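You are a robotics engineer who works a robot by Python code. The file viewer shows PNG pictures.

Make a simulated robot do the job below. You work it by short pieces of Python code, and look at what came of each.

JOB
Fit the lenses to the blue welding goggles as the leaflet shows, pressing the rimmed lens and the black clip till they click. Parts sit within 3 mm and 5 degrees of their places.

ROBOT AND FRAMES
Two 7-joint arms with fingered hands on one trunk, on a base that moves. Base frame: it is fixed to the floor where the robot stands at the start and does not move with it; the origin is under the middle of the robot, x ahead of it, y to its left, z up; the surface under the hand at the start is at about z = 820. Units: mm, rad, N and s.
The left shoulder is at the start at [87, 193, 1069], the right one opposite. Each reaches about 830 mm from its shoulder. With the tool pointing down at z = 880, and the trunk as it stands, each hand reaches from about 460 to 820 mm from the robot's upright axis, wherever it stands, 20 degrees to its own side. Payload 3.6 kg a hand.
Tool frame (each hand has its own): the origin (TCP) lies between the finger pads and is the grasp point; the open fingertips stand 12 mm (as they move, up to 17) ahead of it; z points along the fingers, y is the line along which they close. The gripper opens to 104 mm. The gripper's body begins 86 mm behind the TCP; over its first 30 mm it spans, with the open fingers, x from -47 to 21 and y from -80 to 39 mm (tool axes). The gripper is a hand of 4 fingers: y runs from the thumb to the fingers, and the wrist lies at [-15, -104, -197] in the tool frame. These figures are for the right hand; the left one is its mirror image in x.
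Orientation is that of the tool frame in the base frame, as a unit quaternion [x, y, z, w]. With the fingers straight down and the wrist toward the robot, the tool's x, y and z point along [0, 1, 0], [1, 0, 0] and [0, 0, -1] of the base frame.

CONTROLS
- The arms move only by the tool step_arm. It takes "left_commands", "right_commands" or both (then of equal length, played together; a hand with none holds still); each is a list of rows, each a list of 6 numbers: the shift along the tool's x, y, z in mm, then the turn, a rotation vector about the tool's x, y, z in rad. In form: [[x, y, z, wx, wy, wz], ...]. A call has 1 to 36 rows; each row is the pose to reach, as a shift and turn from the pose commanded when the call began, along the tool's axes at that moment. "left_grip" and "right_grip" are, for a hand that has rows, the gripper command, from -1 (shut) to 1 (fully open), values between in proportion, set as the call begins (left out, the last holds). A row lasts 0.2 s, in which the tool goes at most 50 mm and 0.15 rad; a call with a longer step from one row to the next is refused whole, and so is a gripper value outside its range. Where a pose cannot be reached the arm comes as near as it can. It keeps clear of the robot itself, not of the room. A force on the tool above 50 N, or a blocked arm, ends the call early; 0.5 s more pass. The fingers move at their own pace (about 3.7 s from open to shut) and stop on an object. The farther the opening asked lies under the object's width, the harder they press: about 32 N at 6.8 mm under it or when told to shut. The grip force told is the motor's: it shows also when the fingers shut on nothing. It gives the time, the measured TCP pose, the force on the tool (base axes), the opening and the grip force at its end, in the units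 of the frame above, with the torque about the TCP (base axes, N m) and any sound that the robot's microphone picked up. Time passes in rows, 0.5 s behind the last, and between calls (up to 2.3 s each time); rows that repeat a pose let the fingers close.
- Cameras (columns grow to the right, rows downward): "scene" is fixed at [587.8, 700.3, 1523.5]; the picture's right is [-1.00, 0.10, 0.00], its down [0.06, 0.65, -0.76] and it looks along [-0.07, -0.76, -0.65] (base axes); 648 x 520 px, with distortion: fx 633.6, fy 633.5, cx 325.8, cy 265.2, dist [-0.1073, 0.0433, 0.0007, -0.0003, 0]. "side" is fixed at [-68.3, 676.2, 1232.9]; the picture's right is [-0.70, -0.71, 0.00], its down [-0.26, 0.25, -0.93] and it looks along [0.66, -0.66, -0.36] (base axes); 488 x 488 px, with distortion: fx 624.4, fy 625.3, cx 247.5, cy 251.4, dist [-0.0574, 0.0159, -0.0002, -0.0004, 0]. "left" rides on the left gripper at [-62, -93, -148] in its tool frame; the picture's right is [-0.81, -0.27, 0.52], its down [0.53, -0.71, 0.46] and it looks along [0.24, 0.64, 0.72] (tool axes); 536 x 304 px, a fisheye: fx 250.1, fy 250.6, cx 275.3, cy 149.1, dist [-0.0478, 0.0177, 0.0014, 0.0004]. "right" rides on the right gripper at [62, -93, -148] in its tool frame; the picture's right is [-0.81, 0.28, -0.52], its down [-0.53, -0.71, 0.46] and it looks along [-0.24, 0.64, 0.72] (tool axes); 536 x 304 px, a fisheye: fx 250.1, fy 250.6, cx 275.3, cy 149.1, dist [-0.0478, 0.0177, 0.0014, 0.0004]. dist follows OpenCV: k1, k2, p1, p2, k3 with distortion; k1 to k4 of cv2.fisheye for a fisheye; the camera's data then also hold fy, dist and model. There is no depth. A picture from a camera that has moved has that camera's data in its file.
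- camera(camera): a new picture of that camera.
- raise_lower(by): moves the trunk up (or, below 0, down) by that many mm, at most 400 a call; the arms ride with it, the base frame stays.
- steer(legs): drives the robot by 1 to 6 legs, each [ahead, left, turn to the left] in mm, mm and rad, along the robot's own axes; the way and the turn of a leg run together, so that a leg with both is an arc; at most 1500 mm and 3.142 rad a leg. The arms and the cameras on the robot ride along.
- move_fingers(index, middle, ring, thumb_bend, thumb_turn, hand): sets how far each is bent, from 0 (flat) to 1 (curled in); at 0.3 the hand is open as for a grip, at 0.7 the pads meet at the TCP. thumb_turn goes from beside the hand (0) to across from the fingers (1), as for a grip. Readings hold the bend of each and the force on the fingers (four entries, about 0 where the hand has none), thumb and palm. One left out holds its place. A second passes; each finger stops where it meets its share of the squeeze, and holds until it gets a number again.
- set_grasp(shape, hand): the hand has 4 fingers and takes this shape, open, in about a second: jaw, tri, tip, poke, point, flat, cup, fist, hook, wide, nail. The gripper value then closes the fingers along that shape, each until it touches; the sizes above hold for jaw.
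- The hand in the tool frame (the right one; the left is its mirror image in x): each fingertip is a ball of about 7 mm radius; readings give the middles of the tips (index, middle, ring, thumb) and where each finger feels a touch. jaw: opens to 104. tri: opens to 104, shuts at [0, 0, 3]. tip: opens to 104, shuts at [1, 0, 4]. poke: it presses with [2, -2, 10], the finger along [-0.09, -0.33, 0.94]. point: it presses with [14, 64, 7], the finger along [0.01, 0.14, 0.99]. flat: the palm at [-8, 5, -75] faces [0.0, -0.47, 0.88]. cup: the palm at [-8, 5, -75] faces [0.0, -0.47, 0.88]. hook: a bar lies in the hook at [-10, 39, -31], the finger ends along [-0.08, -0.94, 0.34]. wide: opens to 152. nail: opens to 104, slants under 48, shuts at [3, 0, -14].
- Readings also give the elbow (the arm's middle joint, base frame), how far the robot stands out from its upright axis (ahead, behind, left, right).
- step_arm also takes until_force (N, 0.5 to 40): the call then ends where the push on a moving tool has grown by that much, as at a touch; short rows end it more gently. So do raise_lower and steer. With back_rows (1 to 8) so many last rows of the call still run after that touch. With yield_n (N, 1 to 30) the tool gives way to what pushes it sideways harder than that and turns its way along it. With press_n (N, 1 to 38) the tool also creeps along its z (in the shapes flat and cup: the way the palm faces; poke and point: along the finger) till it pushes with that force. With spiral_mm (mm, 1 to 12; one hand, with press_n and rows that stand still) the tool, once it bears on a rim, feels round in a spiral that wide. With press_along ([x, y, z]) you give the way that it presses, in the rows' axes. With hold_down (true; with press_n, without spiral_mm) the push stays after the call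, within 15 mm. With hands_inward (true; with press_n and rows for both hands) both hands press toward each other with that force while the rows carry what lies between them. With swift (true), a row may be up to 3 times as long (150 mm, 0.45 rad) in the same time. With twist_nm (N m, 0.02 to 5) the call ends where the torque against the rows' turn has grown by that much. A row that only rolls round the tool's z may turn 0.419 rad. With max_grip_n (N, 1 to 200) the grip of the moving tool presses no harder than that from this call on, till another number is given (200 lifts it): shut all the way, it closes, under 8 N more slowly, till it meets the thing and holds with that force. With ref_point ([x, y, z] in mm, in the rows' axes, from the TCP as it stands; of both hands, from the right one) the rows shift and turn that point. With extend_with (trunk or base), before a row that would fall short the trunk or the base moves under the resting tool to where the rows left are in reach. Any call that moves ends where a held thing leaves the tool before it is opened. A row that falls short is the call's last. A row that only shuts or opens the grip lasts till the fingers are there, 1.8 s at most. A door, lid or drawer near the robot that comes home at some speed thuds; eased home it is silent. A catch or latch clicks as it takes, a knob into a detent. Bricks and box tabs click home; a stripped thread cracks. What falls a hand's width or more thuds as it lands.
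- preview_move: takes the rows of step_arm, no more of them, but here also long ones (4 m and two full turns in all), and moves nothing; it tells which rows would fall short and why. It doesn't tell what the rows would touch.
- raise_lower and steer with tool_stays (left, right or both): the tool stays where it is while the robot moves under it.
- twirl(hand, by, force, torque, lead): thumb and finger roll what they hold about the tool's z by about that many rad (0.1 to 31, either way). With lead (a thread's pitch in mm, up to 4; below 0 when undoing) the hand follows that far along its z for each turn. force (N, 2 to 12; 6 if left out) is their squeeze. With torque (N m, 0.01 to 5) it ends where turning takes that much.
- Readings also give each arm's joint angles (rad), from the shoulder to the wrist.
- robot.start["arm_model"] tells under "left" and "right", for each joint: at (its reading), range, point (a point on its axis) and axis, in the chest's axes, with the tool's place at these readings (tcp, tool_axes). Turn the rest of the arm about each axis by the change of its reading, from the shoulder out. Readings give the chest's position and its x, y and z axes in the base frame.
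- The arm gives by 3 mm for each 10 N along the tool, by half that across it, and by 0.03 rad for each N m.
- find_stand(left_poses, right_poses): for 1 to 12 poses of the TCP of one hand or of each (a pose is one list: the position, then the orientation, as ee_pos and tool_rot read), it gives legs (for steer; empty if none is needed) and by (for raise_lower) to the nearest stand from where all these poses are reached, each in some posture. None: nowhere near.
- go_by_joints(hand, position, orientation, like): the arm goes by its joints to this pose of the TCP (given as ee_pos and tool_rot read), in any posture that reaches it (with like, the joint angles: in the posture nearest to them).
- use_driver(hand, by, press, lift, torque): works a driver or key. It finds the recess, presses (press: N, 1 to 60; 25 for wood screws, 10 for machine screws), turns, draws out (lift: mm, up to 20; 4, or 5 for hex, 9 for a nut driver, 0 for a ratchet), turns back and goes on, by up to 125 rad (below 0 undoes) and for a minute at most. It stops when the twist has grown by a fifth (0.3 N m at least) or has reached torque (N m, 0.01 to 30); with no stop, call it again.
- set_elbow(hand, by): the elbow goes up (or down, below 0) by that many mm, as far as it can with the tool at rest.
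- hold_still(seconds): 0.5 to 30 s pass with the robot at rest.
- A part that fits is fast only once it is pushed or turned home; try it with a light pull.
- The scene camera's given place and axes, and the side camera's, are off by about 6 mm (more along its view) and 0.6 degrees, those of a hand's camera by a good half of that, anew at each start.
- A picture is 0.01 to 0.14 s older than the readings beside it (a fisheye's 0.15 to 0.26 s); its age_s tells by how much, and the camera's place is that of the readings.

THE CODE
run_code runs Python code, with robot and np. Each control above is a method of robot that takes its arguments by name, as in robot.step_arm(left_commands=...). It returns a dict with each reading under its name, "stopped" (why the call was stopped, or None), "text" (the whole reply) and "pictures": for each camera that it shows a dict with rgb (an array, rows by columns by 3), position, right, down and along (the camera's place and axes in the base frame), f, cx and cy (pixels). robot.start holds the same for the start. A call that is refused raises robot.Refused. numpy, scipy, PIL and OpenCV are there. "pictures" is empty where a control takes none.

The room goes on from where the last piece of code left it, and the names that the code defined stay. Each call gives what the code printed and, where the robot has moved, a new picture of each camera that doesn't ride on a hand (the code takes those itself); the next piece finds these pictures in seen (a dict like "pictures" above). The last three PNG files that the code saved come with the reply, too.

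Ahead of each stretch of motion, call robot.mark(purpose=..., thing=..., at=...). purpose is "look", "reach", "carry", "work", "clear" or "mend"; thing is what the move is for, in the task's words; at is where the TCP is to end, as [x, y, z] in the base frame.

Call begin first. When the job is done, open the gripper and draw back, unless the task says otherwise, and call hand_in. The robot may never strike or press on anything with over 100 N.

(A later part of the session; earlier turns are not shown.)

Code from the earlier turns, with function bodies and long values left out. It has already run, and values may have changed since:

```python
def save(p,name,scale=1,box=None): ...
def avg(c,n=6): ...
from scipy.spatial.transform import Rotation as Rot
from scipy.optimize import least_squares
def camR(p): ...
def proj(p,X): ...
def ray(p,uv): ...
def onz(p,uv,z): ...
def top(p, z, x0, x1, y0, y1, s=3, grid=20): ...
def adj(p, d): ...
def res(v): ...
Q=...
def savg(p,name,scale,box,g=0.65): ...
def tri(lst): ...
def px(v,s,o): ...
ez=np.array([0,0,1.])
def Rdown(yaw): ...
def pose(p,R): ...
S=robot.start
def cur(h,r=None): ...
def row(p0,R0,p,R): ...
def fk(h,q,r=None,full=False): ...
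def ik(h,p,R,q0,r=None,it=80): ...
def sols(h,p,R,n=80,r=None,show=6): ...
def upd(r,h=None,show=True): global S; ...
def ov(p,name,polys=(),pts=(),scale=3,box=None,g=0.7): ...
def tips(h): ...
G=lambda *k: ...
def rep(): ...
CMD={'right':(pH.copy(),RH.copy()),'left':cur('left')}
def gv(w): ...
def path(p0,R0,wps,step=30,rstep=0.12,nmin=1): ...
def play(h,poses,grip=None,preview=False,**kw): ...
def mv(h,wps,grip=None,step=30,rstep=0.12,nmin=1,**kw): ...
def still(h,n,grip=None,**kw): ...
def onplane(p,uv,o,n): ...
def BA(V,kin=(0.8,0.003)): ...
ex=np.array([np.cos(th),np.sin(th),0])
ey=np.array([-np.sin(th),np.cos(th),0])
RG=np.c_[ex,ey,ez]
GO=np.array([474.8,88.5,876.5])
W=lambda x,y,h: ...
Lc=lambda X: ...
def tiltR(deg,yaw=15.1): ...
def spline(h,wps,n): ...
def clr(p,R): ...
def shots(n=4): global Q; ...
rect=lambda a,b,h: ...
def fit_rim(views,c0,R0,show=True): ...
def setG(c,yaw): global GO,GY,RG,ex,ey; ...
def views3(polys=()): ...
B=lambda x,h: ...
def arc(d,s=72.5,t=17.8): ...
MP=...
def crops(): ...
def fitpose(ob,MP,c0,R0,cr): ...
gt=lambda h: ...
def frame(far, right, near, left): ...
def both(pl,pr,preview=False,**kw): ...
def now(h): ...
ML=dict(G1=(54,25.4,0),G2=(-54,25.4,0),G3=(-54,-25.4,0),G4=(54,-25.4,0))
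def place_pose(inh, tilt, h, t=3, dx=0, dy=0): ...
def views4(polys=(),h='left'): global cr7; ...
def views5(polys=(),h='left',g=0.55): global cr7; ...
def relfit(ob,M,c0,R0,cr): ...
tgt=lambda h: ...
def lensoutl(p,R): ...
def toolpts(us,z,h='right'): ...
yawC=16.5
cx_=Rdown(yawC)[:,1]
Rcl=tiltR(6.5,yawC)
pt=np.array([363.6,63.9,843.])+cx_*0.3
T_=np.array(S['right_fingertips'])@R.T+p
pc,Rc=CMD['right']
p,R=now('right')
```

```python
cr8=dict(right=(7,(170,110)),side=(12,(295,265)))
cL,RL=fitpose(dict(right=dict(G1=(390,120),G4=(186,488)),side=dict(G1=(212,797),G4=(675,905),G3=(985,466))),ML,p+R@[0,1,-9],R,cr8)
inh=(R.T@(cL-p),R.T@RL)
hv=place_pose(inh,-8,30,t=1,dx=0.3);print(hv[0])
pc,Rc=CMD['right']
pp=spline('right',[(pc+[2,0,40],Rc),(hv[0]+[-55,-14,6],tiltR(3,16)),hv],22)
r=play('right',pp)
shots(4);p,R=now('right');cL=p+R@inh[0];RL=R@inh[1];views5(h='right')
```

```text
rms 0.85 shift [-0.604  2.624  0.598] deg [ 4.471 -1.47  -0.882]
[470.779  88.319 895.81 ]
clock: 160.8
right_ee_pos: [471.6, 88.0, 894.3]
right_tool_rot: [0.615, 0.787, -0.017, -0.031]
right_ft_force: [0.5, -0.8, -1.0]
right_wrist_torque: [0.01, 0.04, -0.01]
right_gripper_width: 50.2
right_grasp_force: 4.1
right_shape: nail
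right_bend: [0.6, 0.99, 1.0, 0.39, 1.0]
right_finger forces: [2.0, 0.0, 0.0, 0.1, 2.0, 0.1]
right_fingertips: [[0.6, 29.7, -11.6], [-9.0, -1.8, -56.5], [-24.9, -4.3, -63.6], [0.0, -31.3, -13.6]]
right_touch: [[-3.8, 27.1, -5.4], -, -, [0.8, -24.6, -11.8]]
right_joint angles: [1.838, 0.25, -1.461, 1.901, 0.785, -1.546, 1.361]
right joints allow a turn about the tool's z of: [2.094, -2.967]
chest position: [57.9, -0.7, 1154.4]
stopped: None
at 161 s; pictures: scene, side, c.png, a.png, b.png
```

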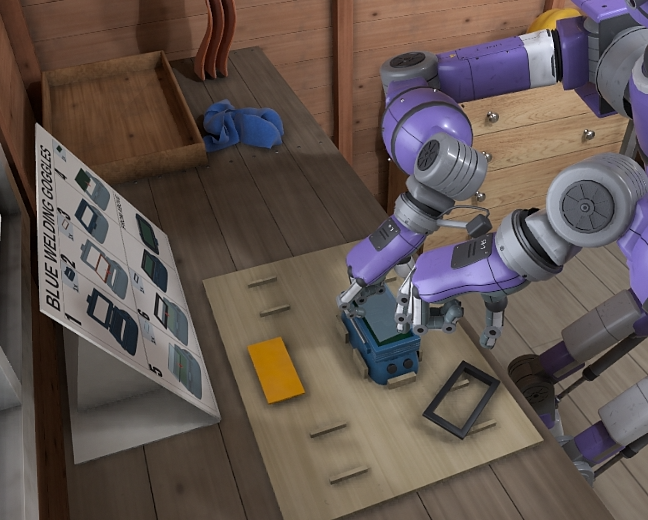

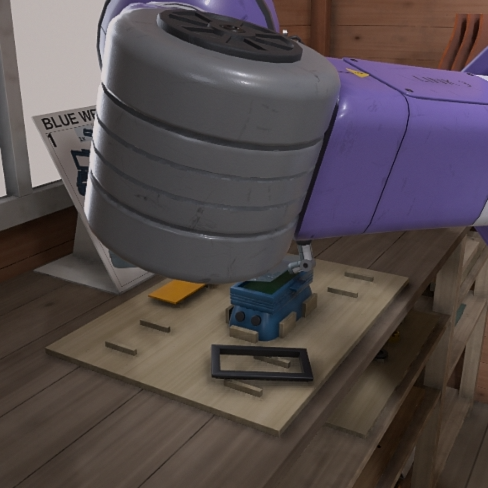

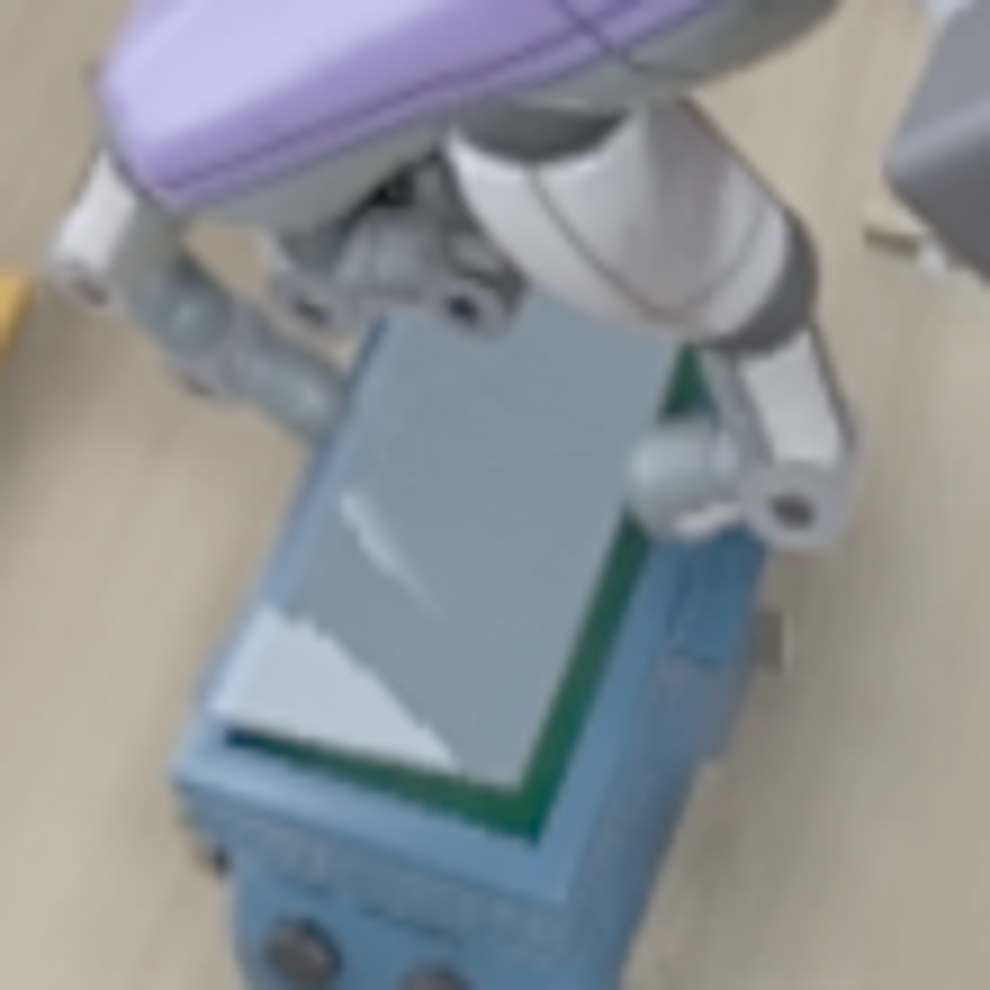

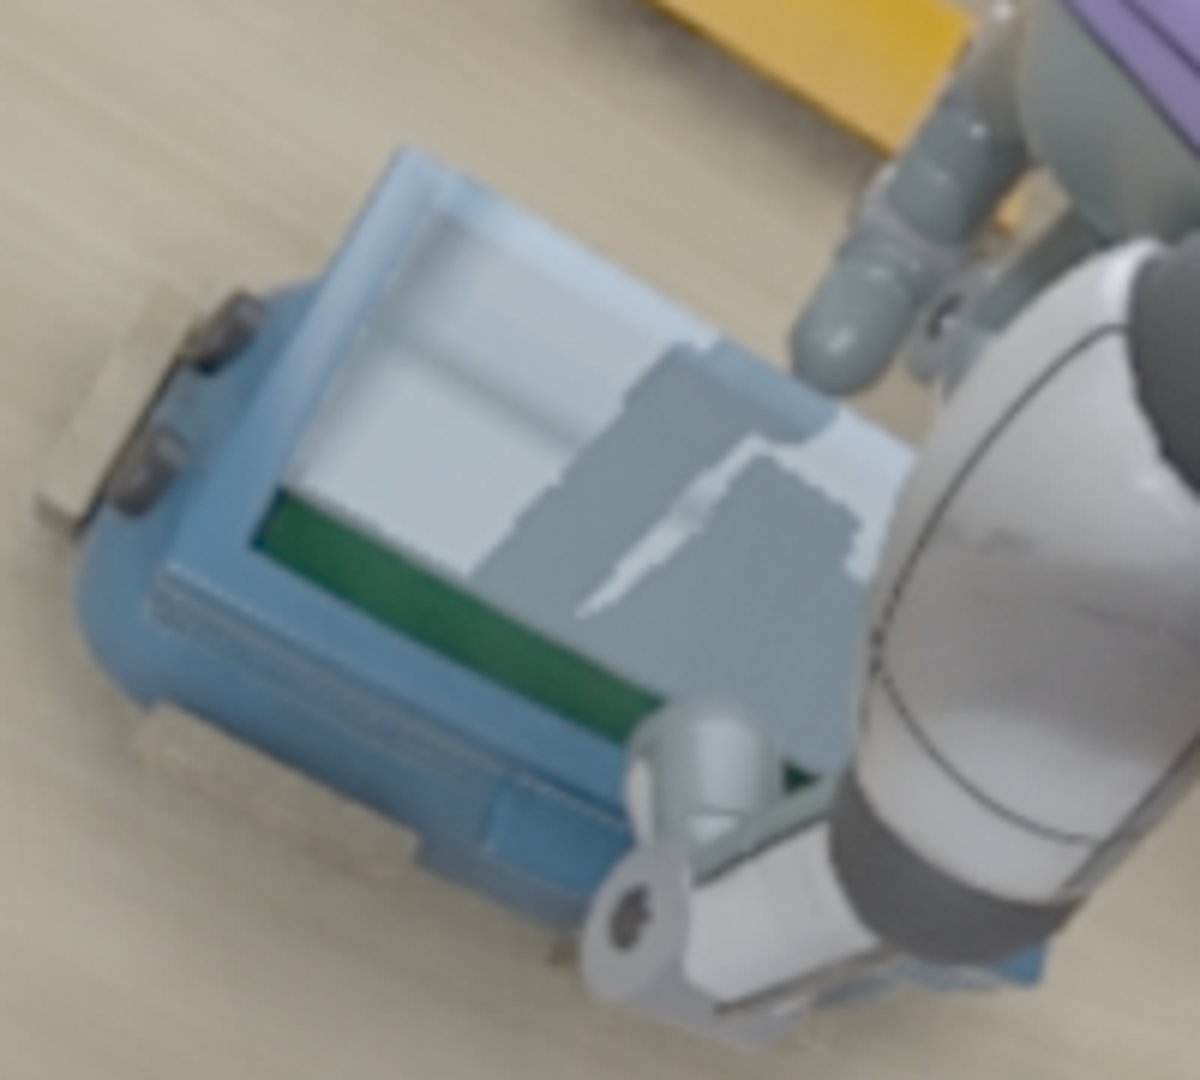

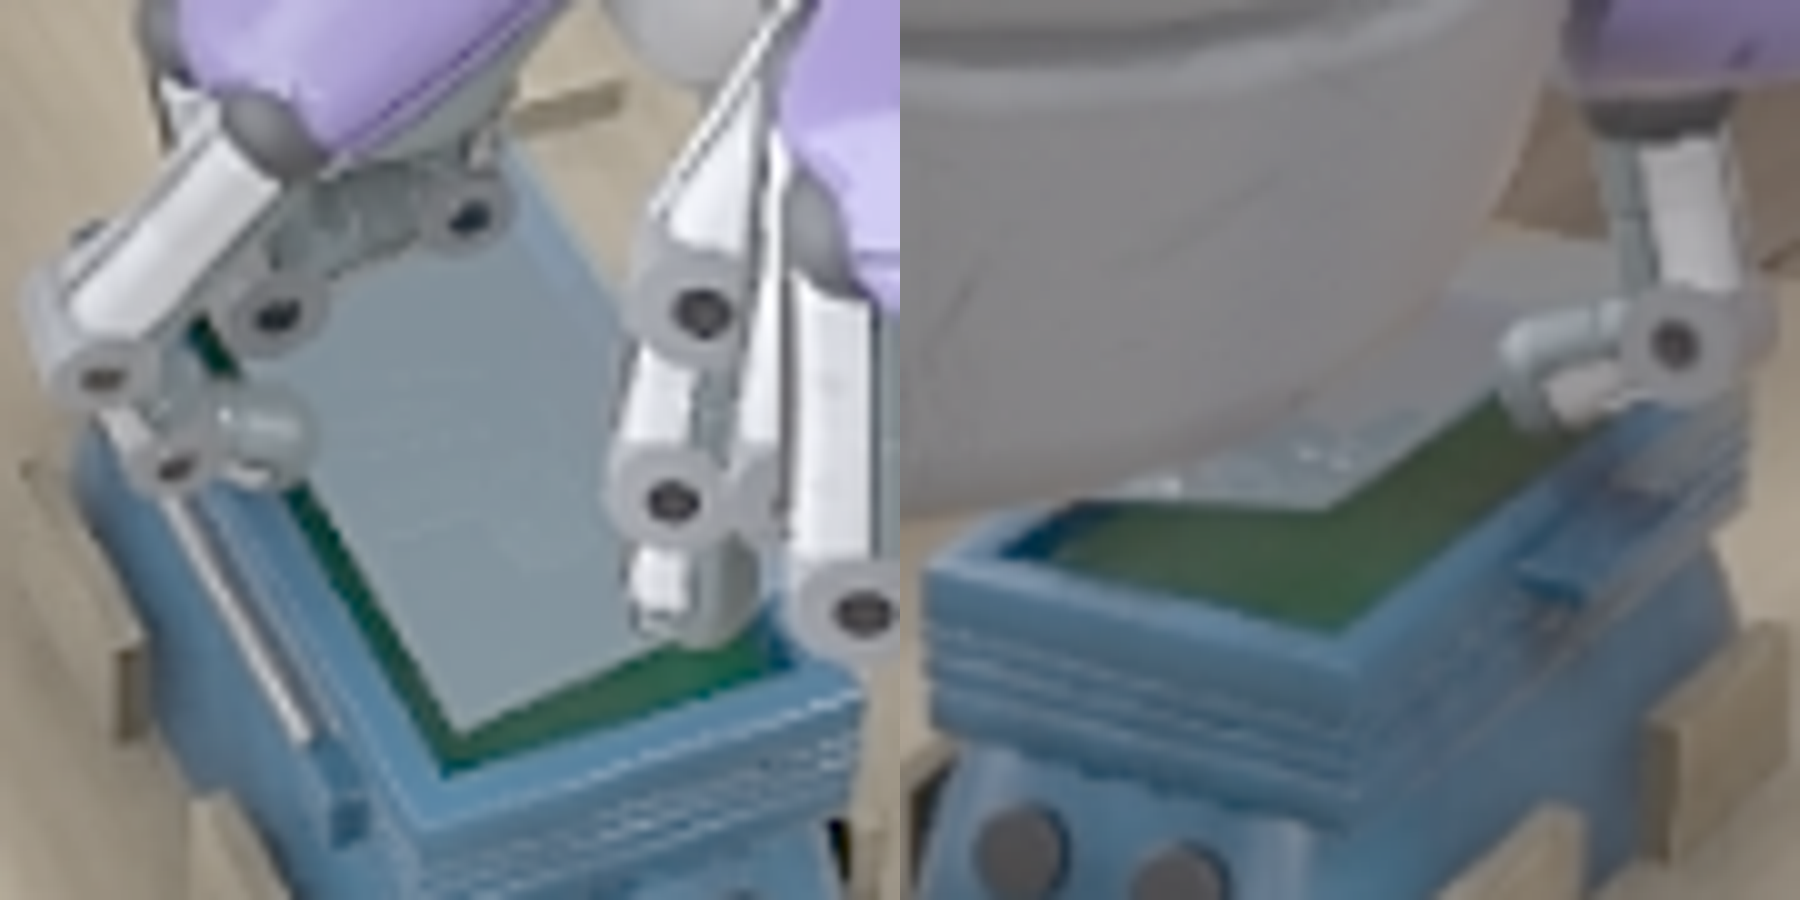

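```python
import inspect
print(cr7); print(ML); print(MP); print(inh); print(Lc(cL))
views5(h='right') if False else None
```

```text
{'scene': (10, (np.int64(334), np.int64(269))), 'side': (10, (np.int64(138), np.int64(231))), 'left': (9, (np.int64(344), np.int64(62))), 'right': (6, (150, 100))}
{'G1': (54, 25.4, 0), 'G2': (-54, 25.4, 0), 'G3': (-54, -25.4, 0), 'G4': (54, -25.4, 0), 'G1b': (54, 25.4, 3), 'G2b': (-54, 25.4, 3), 'G3b': (-54, -25.4, 3), 'G4b': (54, -25.4, 3)}
{'oFL': (32, 61.5, 12), 'oFR': (32, -61.5, 12), 'oNL': (-32, 61.5, 12), 'oNR': (-32, -61.5, 12), 'iFL': (25.8, 54.4, 12), 'iFR': (25.8, -54.4, 12), 'iNL': (-25.8, 54.4, 12), 'iNR': (-25.8, -54.4, 12), 'vF': array([ 12.092,  70.267, -21.516]), 'vN': array([-11.908,  70.144, -21.532])}
(array([-0.604,  3.624, -8.402]), array([[ 1.   ,  0.014, -0.026],
       [-0.016,  0.997, -0.078],
       [ 0.025,  0.078,  0.997]]))
[ 0.723  0.224 25.134]
at 161 s; pictures: none, as the robot has not moved
```

```python
shots(6); views5(h='right')
ob={'left':{'iFL':(222,742),'iNL':(540,843),'oFL':(170,772),'G1':(210,718),'G4':(521,792)},
'right':{'oFL':(403,143),'iNL':(246,545),'G1':(453,165),'G4':(277,483)},
'scene':{'iFL':(445,778),'iNL':(797,668),'G1':(462,737)},
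'side':{'iFL':(990,557),'iNL':(1333,635),'G4':(1330,512)}}
c1,R1,sy=relfit(ob,ML,cL,RL,cr7)
print(Lc(c1),Lc(cL))
for k in ['G1','G2','G3','G4']: print(k,Lc(c1+R1@np.array(ML[k],float)),Lc(cL+RL@np.array(ML[k],float)))
```

```text
rms px 0.32708438128233364 seat yaw 0.25607591102145755 {'left': array([ 0.1,  0.3, -1.8]), 'right': array([ 0.5,  0.9, -2.6]), 'scene': array([ 0.8, -0.3,  0.2]), 'side': array([-0.1, -0.1, -0.4])}
[-0.032  1.152 24.462] [ 0.723  0.224 25.134]
G1 [25.108 55.233 22.366] [26.12  54.128 21.885]
G2 [ 25.118 -52.726  19.379] [ 25.608 -53.868  21.142]
G3 [-25.172 -52.929  26.558] [-24.673 -53.679  28.384]
G4 [-25.182  55.03   29.545] [-24.161  54.317  29.126]
at 161 s; pictures: c.png, a.png, b.png
```

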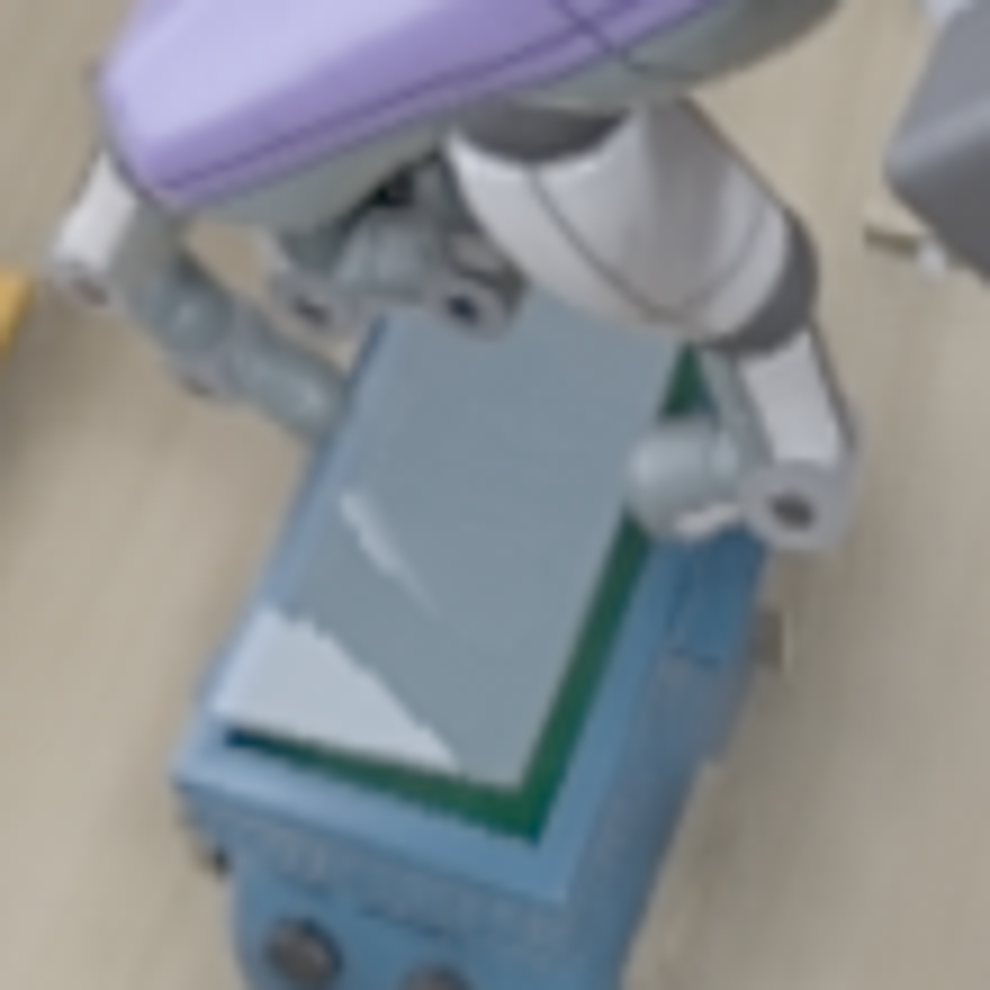

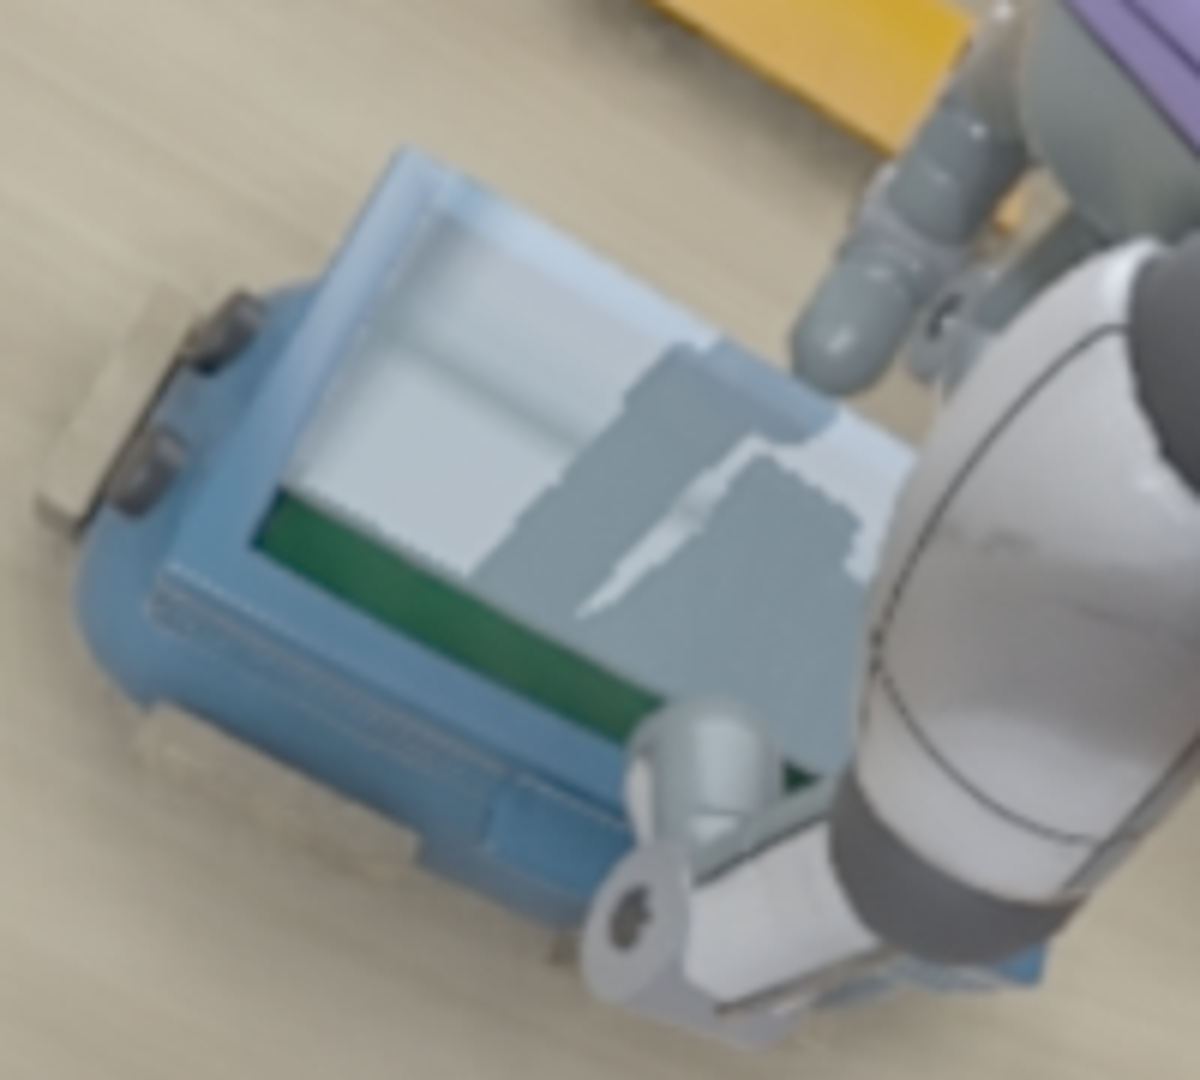

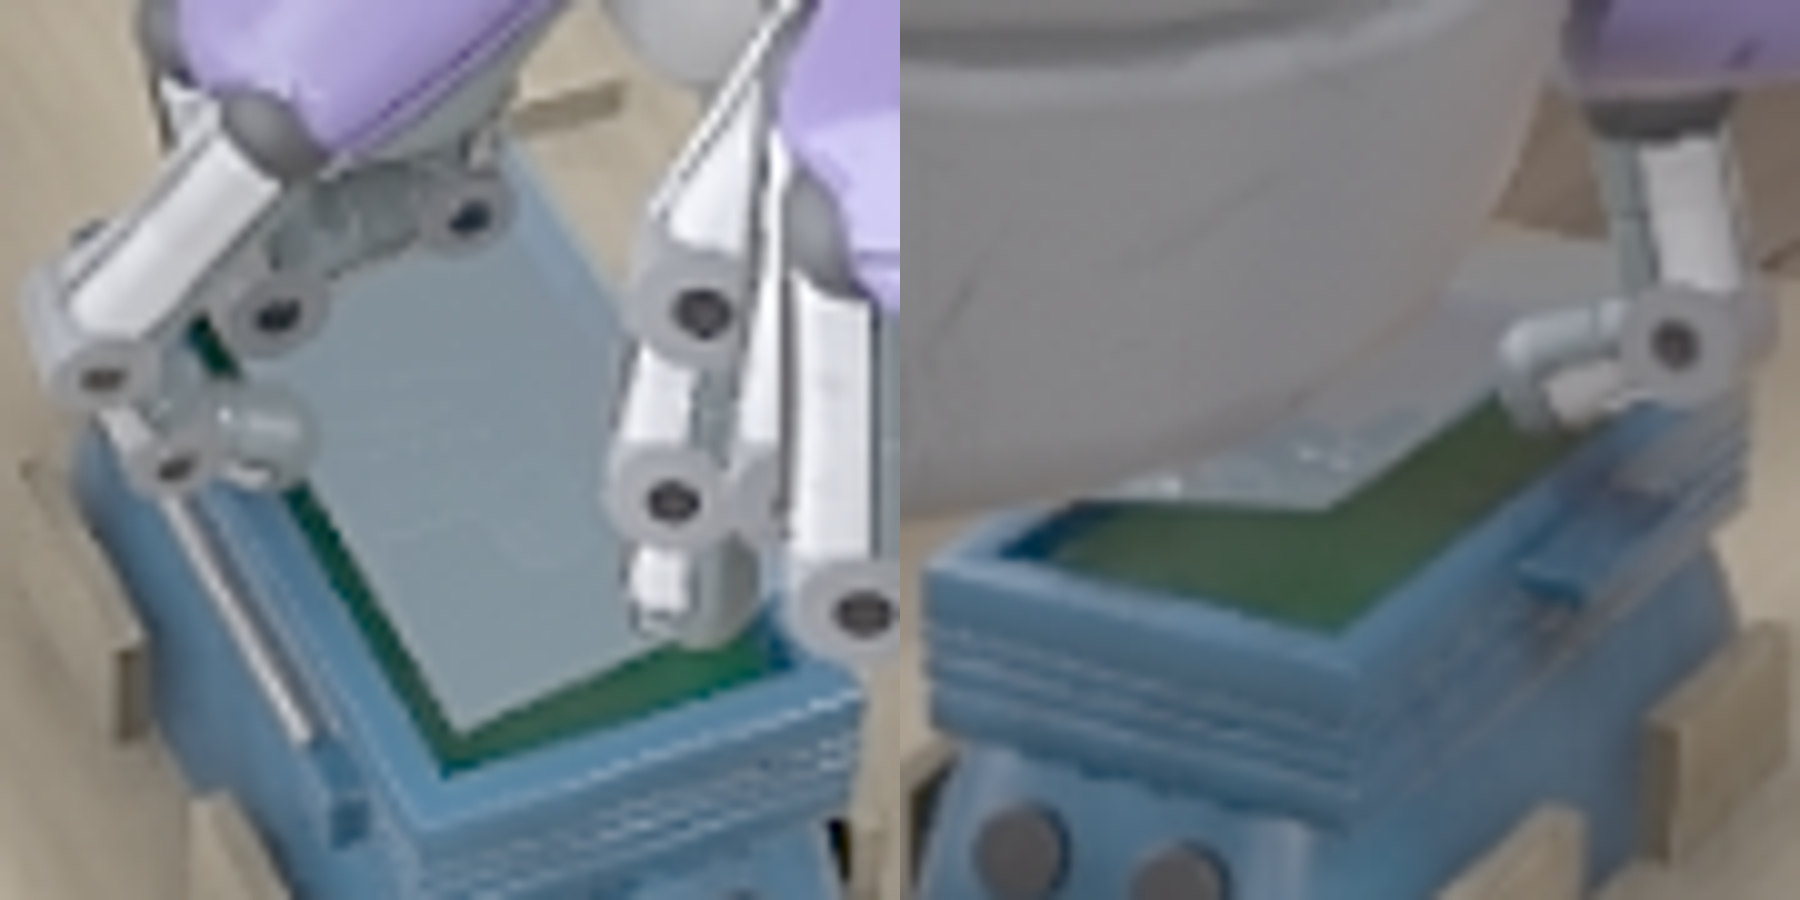

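```python
def relfit2(ob,ed,M,c0,R0,cr):
    cs=list(ob)
    def f(x):
        r=[];Rg=RG@Rot.from_rotvec([0,0,x[6]]).as_matrix();Rl=R0@Rot.from_rotvec(x[3:6]).as_matrix()
        P=lambda k: GO+Rg@np.array(MP[k],float) if k in MP else c0+x[:3]+Rl@np.array(M[k],float)
        for i,c in enumerate(cs):
            q=dict(Q[c]);q['position']=q['position']+x[7+3*i:10+3*i]
            for k,u in ob[c].items(): r+=list((proj(q,P(k))-px(u,*cr[c]))/0.4)
            for (a,b),us in ed.get(c,{}).items():
                L=np.array([proj(q,P(a)+(P(b)-P(a))*t) for t in np.linspace(0,1,9)])
                for u in us:
                    u=px(u,*cr[c]); j=np.argmin(np.linalg.norm((L[1:]+L[:-1])/2-u,axis=1)); d=L[j+1]-L[j]; d/=np.linalg.norm(d)
                    r.append(((u-L[j])[0]*d[1]-(u-L[j])[1]*d[0])/0.4)
        return np.r_[r,x[7:]/1.5,x[6]/0.01]
    s=least_squares(f,np.zeros(7+3*len(cs)),x_scale='jac');x=s.x
    print('rms px',np.sqrt(np.mean(s.fun**2))*0.4,'seat yaw',np.degrees(x[6]),dict(zip(cs,x[7:].reshape(-1,3).round(1))))
    return c0+x[:3],R0@Rot.from_rotvec(x[3:6]).as_matrix(),np.degrees(x[6])
ed={'left':{('G4','G3'):[(660,415),(682,350),(622,525)],('iNL','iNR'):[(647,545),(701,385)]},
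'right':{('G4','G3'):[(665,698),(790,765),(815,778)],('iNL','iNR'):[(622,743)]},
'scene':{('G1','G2'):[(305,487),(205,320)],('iFL','iFR'):[(288,508),(188,335)]},
'side':{('G4','G3'):[(1495,398)],('iNL','iNR'):[(1600,425)]}}
c1,R1,sy=relfit2(ob,ed,ML,cL,RL,cr7)
Rs=Rot.from_euler('z',-sy,degrees=True).as_matrix()
print(Rs@Lc(c1))
for k in ['G1','G2','G3','G4']: print(k,Rs@Lc(c1+R1@np.array(ML[k],float)))
print([Lc(t) for t in tips('right')] if np.ndim(tips('right'))==2 else tips('right'))
```

```text
rms px 0.3016995683257933 seat yaw 0.1408109954499963 {'left': array([ 0.4,  0.3, -1.9]), 'right': array([ 0.8,  1. , -2.8]), 'scene': array([ 0.8, -0.3,  0.1]), 'side': array([-0.1, -0.1, -0.4])}
[ 0.157  1.175 23.862]
G1 [25.449 55.204 22.346]
G2 [ 25.142 -52.712  18.109]
G3 [-25.136 -52.854  25.377]
G4 [-24.828  55.062  29.614]
[array([27.172,  0.064, 27.458]), array([ -1.559, -10.259,  74.024]), array([ -3.919, -26.31 ,  80.825]), array([-33.572,   0.532,  33.399])]
at 161 s; pictures: none, as the robot has not moved
```

```python
p0,R0=CMD['right']
d=-1.15*ey-0.25*ex
robot.mark(purpose='carry',thing='clear lens',at=list(p0+d-8*ez))
r=mv('right',[(p0+d-2.5*ez,R0),(p0+d-8*ez,R0)],step=1.0,until_force=1.5)
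print(r['text'])
shots(6); views5(h='right')
```

```text
clock: 163.3
right_ee_pos: [470.7, 87.6, 885.4]
right_tool_rot: [0.615, 0.788, -0.017, -0.031]
right_ft_force: [0.7, 0.2, 0.2]
right_wrist_torque: [0.01, -0.06, 0.0]
right_gripper_width: 49.8
right_grasp_force: 4.2
right_shape: nail
right_bend: [0.6, 0.99, 1.0, 0.39, 1.0]
right_finger forces: [2.9, 0.1, 0.1, 0.1, 2.3, 0.0]
right_fingertips: [[0.9, 30.0, -12.6], [-9.0, -1.8, -56.5], [-24.9, -4.3, -63.6], [0.0, -31.3, -13.6]]
right_touch: [[-2.0, 26.7, -6.0], -, -, [1.5, -24.2, -11.7]]
right_joint angles: [1.822, 0.251, -1.471, 1.897, 0.768, -1.536, 1.361]
right joints allow a turn about the tool's z of: [1.745, -2.967]
chest position: [57.9, -0.7, 1154.4]
stopped in row 9 (right hand): the force on the tool changed by as much as was asked; the commanded pose now lies on the row's line, as far along as the tool got
stopped: stopped in row 9 (right hand): the force on the tool changed by as much as was asked; the commanded pose now lies on the row's line, as far along as the tool got
clock: 163.3
left_ee_pos: [437.5, 258.0, 1032.2]
left_tool_rot: [0.818, 0.575, 0.0, 0.003]
left_ft_force: [0.2, 0.7, 0.2]
left_wrist_torque: [-0.01, 0.0, 0.01]
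left_gripper_width: 71.8
left_grasp_force: 0.0
left_shape: nail
left_bend: [0.42, 0.93, 0.95, 0.42, 1.0]
left_finger forces: [0.0, 0.0, 0.0, 0.0, 0.0, 0.1]
left_fingertips: [[-0.1, 43.2, 3.7], [7.1, -2.7, -47.4], [25.0, -7.1, -56.3], [0.3, -44.7, 3.2]]
left_joint angles: [-0.276, 1.696, 1.08, 2.278, 1.51, -1.147, 0.527]
left_elbow: [132.4, 497.3, 1179.0]
right_ee_pos: [470.7, 87.6, 885.4]
right_tool_rot: [0.615, 0.788, -0.017, -0.031]
right_ft_force: [0.7, 0.2, 0.2]
right_wrist_torque: [0.01, -0.06, 0.0]
right_gripper_width: 49.8
right_grasp_force: 4.2
right_shape: nail
right_bend: [0.6, 0.99, 1.0, 0.39, 1.0]
right_finger forces: [2.9, 0.1, 0.1, 0.1, 2.3, 0.0]
right_fingertips: [[0.9, 30.0, -12.6], [-9.0, -1.8, -56.5], [-24.9, -4.3, -63.6], [0.0, -31.3, -13.6]]
right_touch: [[-2.0, 26.7, -6.0], -, -, [1.5, -24.2, -11.7]]
right_joint angles: [1.822, 0.251, -1.471, 1.897, 0.768, -1.536, 1.361]
right_elbow: [373.9, -240.3, 1065.1]
right joints allow a turn about the tool's z of: [1.745, -2.967]
trunk travel left (down, up): [-377.0, 159.0]
robot x, y, heading: [-1.8, -2.6, -0.005]
stands out: [541.0, 265.0, 567.0, 296.0]
chest position: [57.9, -0.7, 1154.4]
chest axes: [[0.8667, 0.0, -0.4988], [0.0, 1.0, 0.0], [0.4988, 0.0, 0.8667]]
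stopped in row 9 (right hand): the force on the tool changed by as much as was asked; the commanded pose now lies on the row's line, as far along as the tool got
at 163 s; pictures: scene, side, c.png, a.png, b.png
```

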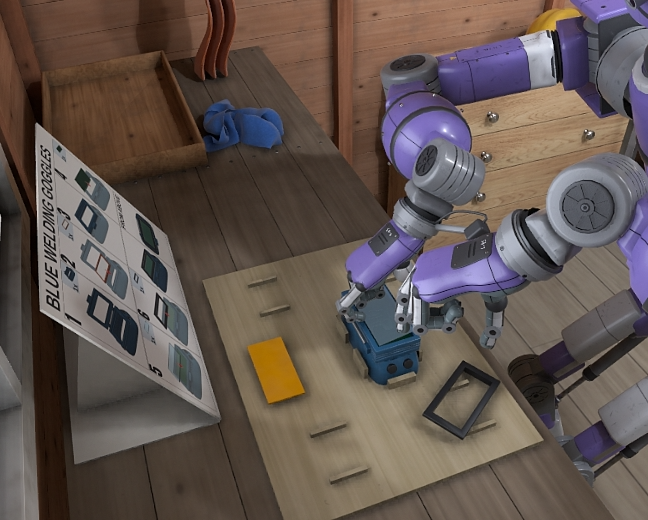

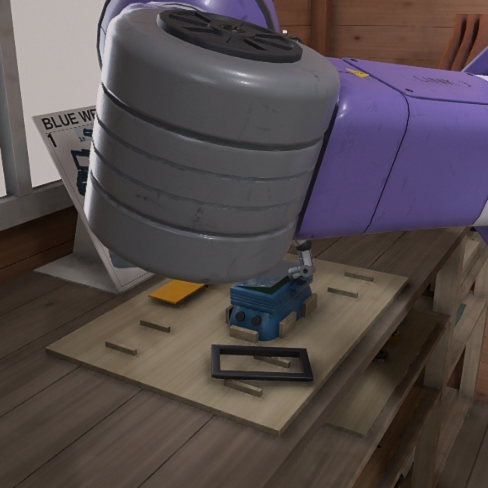

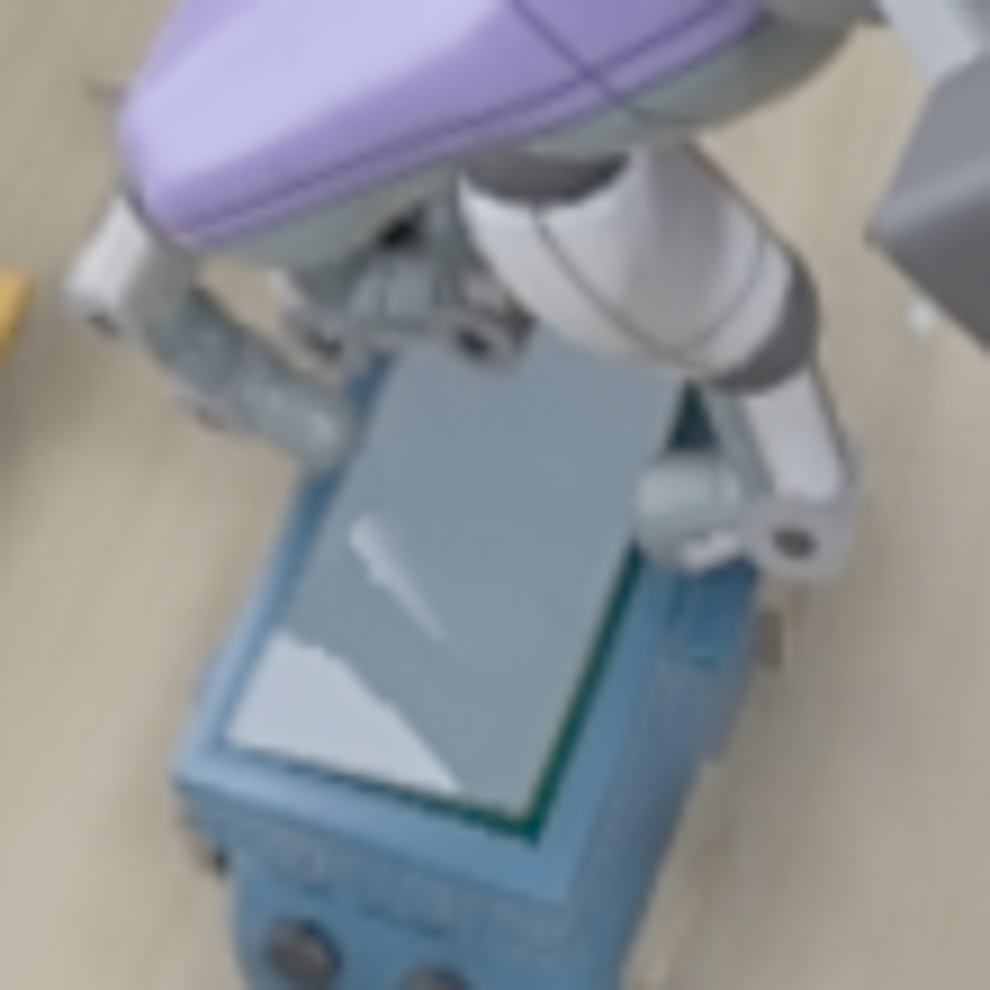

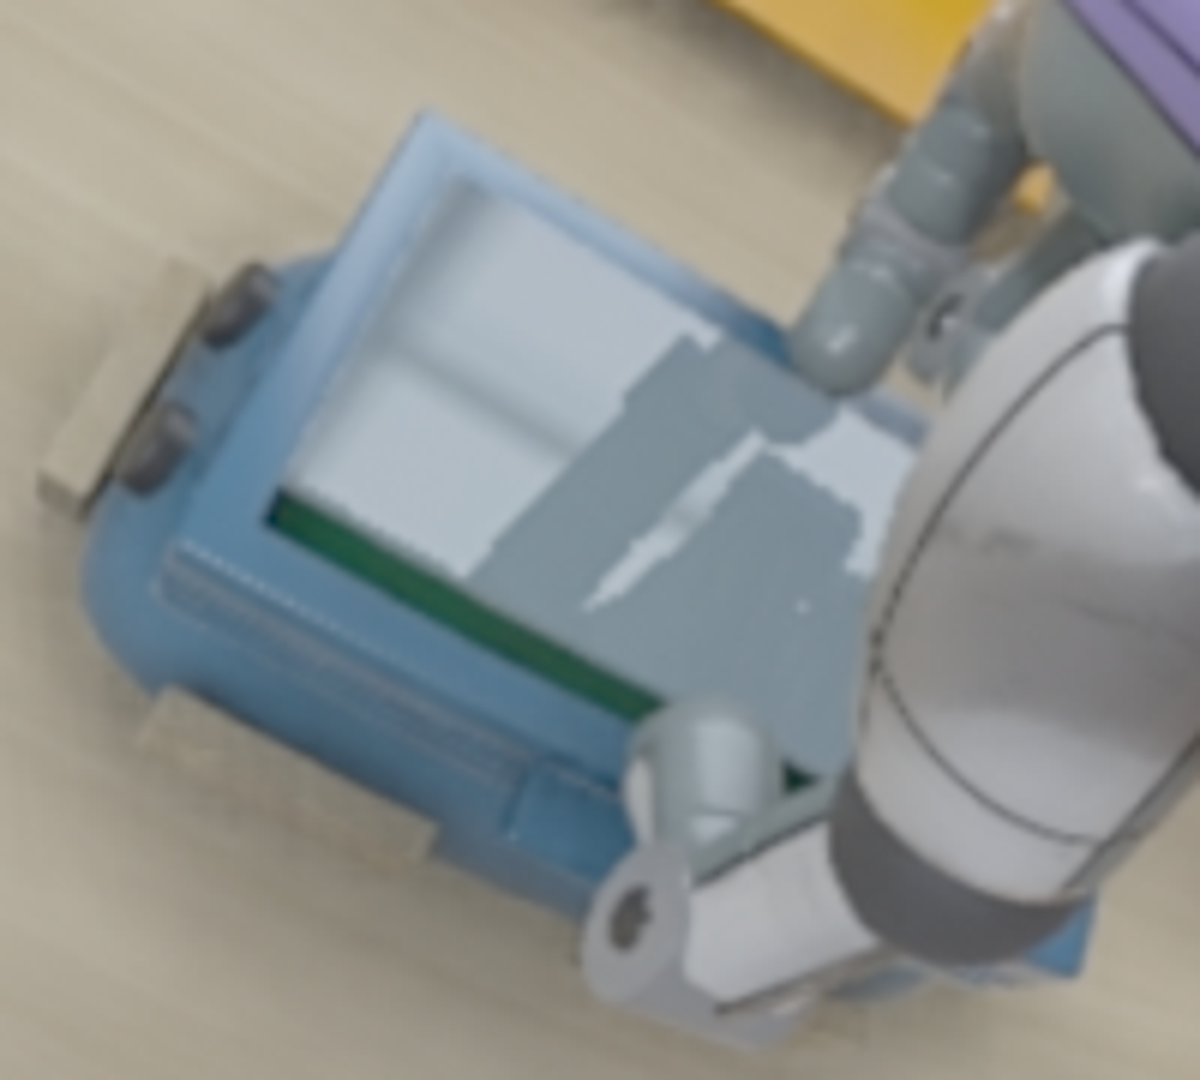

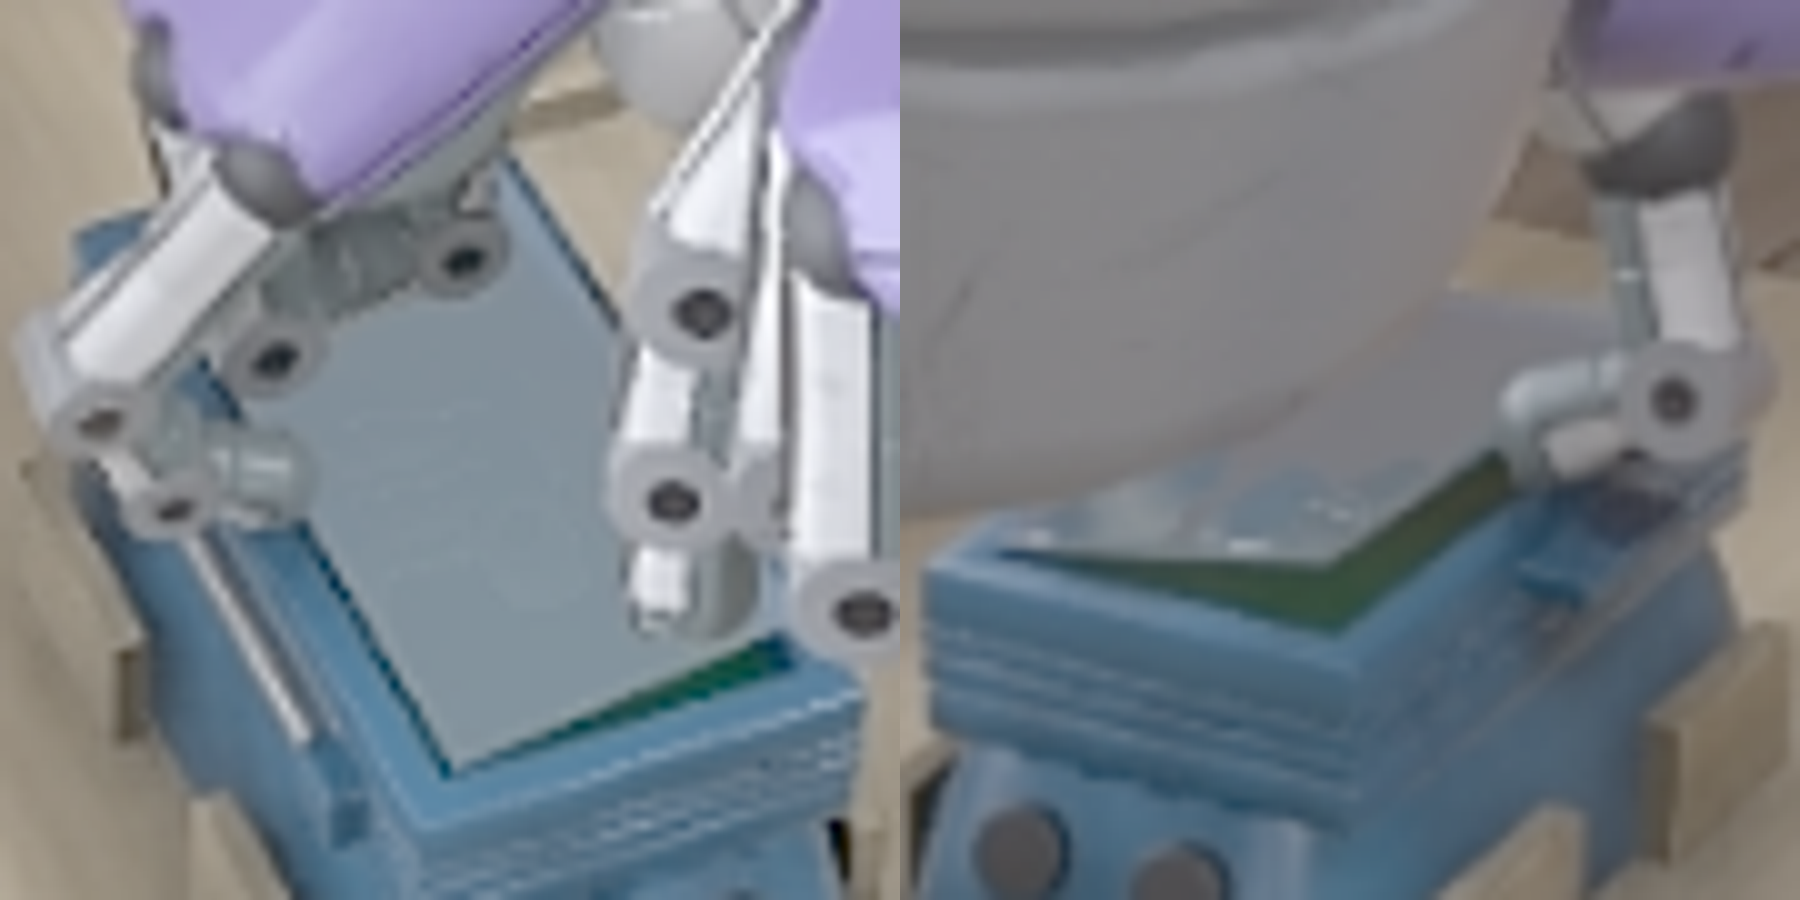

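```python
ob={'left':{'iFL':(222,742),'iNL':(540,843),'oFL':(170,772),'G1':(224,745),'G4':(528,820)},
'right':{'oFL':(422,108),'iNL':(262,525),'G1':(453,165),'G4':(277,483)},
'scene':{'iFL':(445,778),'iNL':(797,668),'G1':(456,773)},
'side':{'iFL':(990,557),'iNL':(1333,635),'G4':(1332,568)}}
ed={'left':{('G4','G3'):[(667,445),(689,380),(630,550)],('iNL','iNR'):[(647,545),(701,385)],('G1','G2'):[(388,375),(335,490)]},
'right':{('G4','G3'):[(665,698),(790,765),(815,778)],('iNL','iNR'):[(632,723)],('G1','G2'):[(790,368)]},
'scene':{('G1','G2'):[(310,535),(205,357)],('iFL','iFR'):[(300,530),(188,335)],('G4','G3'):[(500,165),(615,335)]},
'side':{('G4','G3'):[(1497,448)],('iNL','iNR'):[(1600,425)]}}
c2,R2,sy=relfit2(ob,ed,ML,c1-8*ez,R1,cr7)
Rs=Rot.from_euler('z',-sy,degrees=True).as_matrix()
print(Rs@Lc(c2))
for k in ['G1','G2','G3','G4']: print(k,Rs@Lc(c2+R2@np.array(ML[k],float)))
print([Lc(t) for t in tips('right')]); print(CMD['right'][0],p0+d-8*ez)
```

```text
rms px 0.3577497157017906 seat yaw 0.2138959546703333 {'left': array([ 0.7,  0.1, -2.5]), 'right': array([-0.3,  1. , -4.1]), 'scene': array([ 0.4, -0.7, -0.4]), 'side': array([ 0. , -0. , -0.4])}
[-0.269  1.195 17.491]
G1 [25.24  55.078 14.836]
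G2 [ 24.564 -52.91   13.348]
G3 [-25.779 -52.688  20.146]
G4 [-25.103  55.299  21.634]
[array([26.568,  0.215, 19.547]), array([ -2.523, -10.409,  65.124]), array([ -4.864, -26.464,  71.925]), array([-34.547,   0.342,  24.497])]
[470.7  87.6 885.4] [470.837  87.144 887.81 ]
at 163 s; pictures: none, as the robot has not moved
```

```python
p0,R0=CMD['right']
d=-1.2*ey+0.3*ex+0.2*ez
robot.mark(purpose='carry',thing='clear lens',at=list(p0+d))
r=mv('right',[(p0+d,R0)],step=0.7)
print(r['right_ee_pos'],r['right_finger forces'],r['right_touch'],r['right_ft_force'])
shots(6); views5(h='right')
```

```text
clock: 164.1
right_ee_pos: [472.7, 85.6, 885.9]
right_tool_rot: [0.615, 0.788, -0.017, -0.031]
right_ft_force: [0.7, 0.3, -0.4]
right_wrist_torque: [-0.02, -0.04, 0.0]
right_gripper_width: 49.8
right_grasp_force: 3.7
right_shape: nail
right_bend: [0.6, 0.99, 1.0, 0.39, 1.0]
right_finger forces: [2.2, 0.0, 0.0, 0.0, 2.1, 0.1]
right_fingertips: [[0.9, 30.0, -12.6], [-9.0, -1.8, -56.5], [-24.9, -4.3, -63.6], [0.0, -31.3, -13.6]]
right_touch: [[-2.6, 27.3, -6.4], -, -, [0.7, -24.3, -12.3]]
right_joint angles: [1.822, 0.258, -1.47, 1.901, 0.768, -1.534, 1.358]
right joints allow a turn about the tool's z of: [2.094, -2.967]
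chest position: [58.0, -0.7, 1154.4]
stopped: None
[472.7, 85.6, 885.9] [2.2, 0.0, 0.0, 0.0, 2.1, 0.1] [[-2.6, 27.3, -6.4], None, None, [0.7, -24.3, -12.3]] [0.7, 0.3, -0.4]
at 164 s; pictures: scene, side, c.png, a.png, b.png
```

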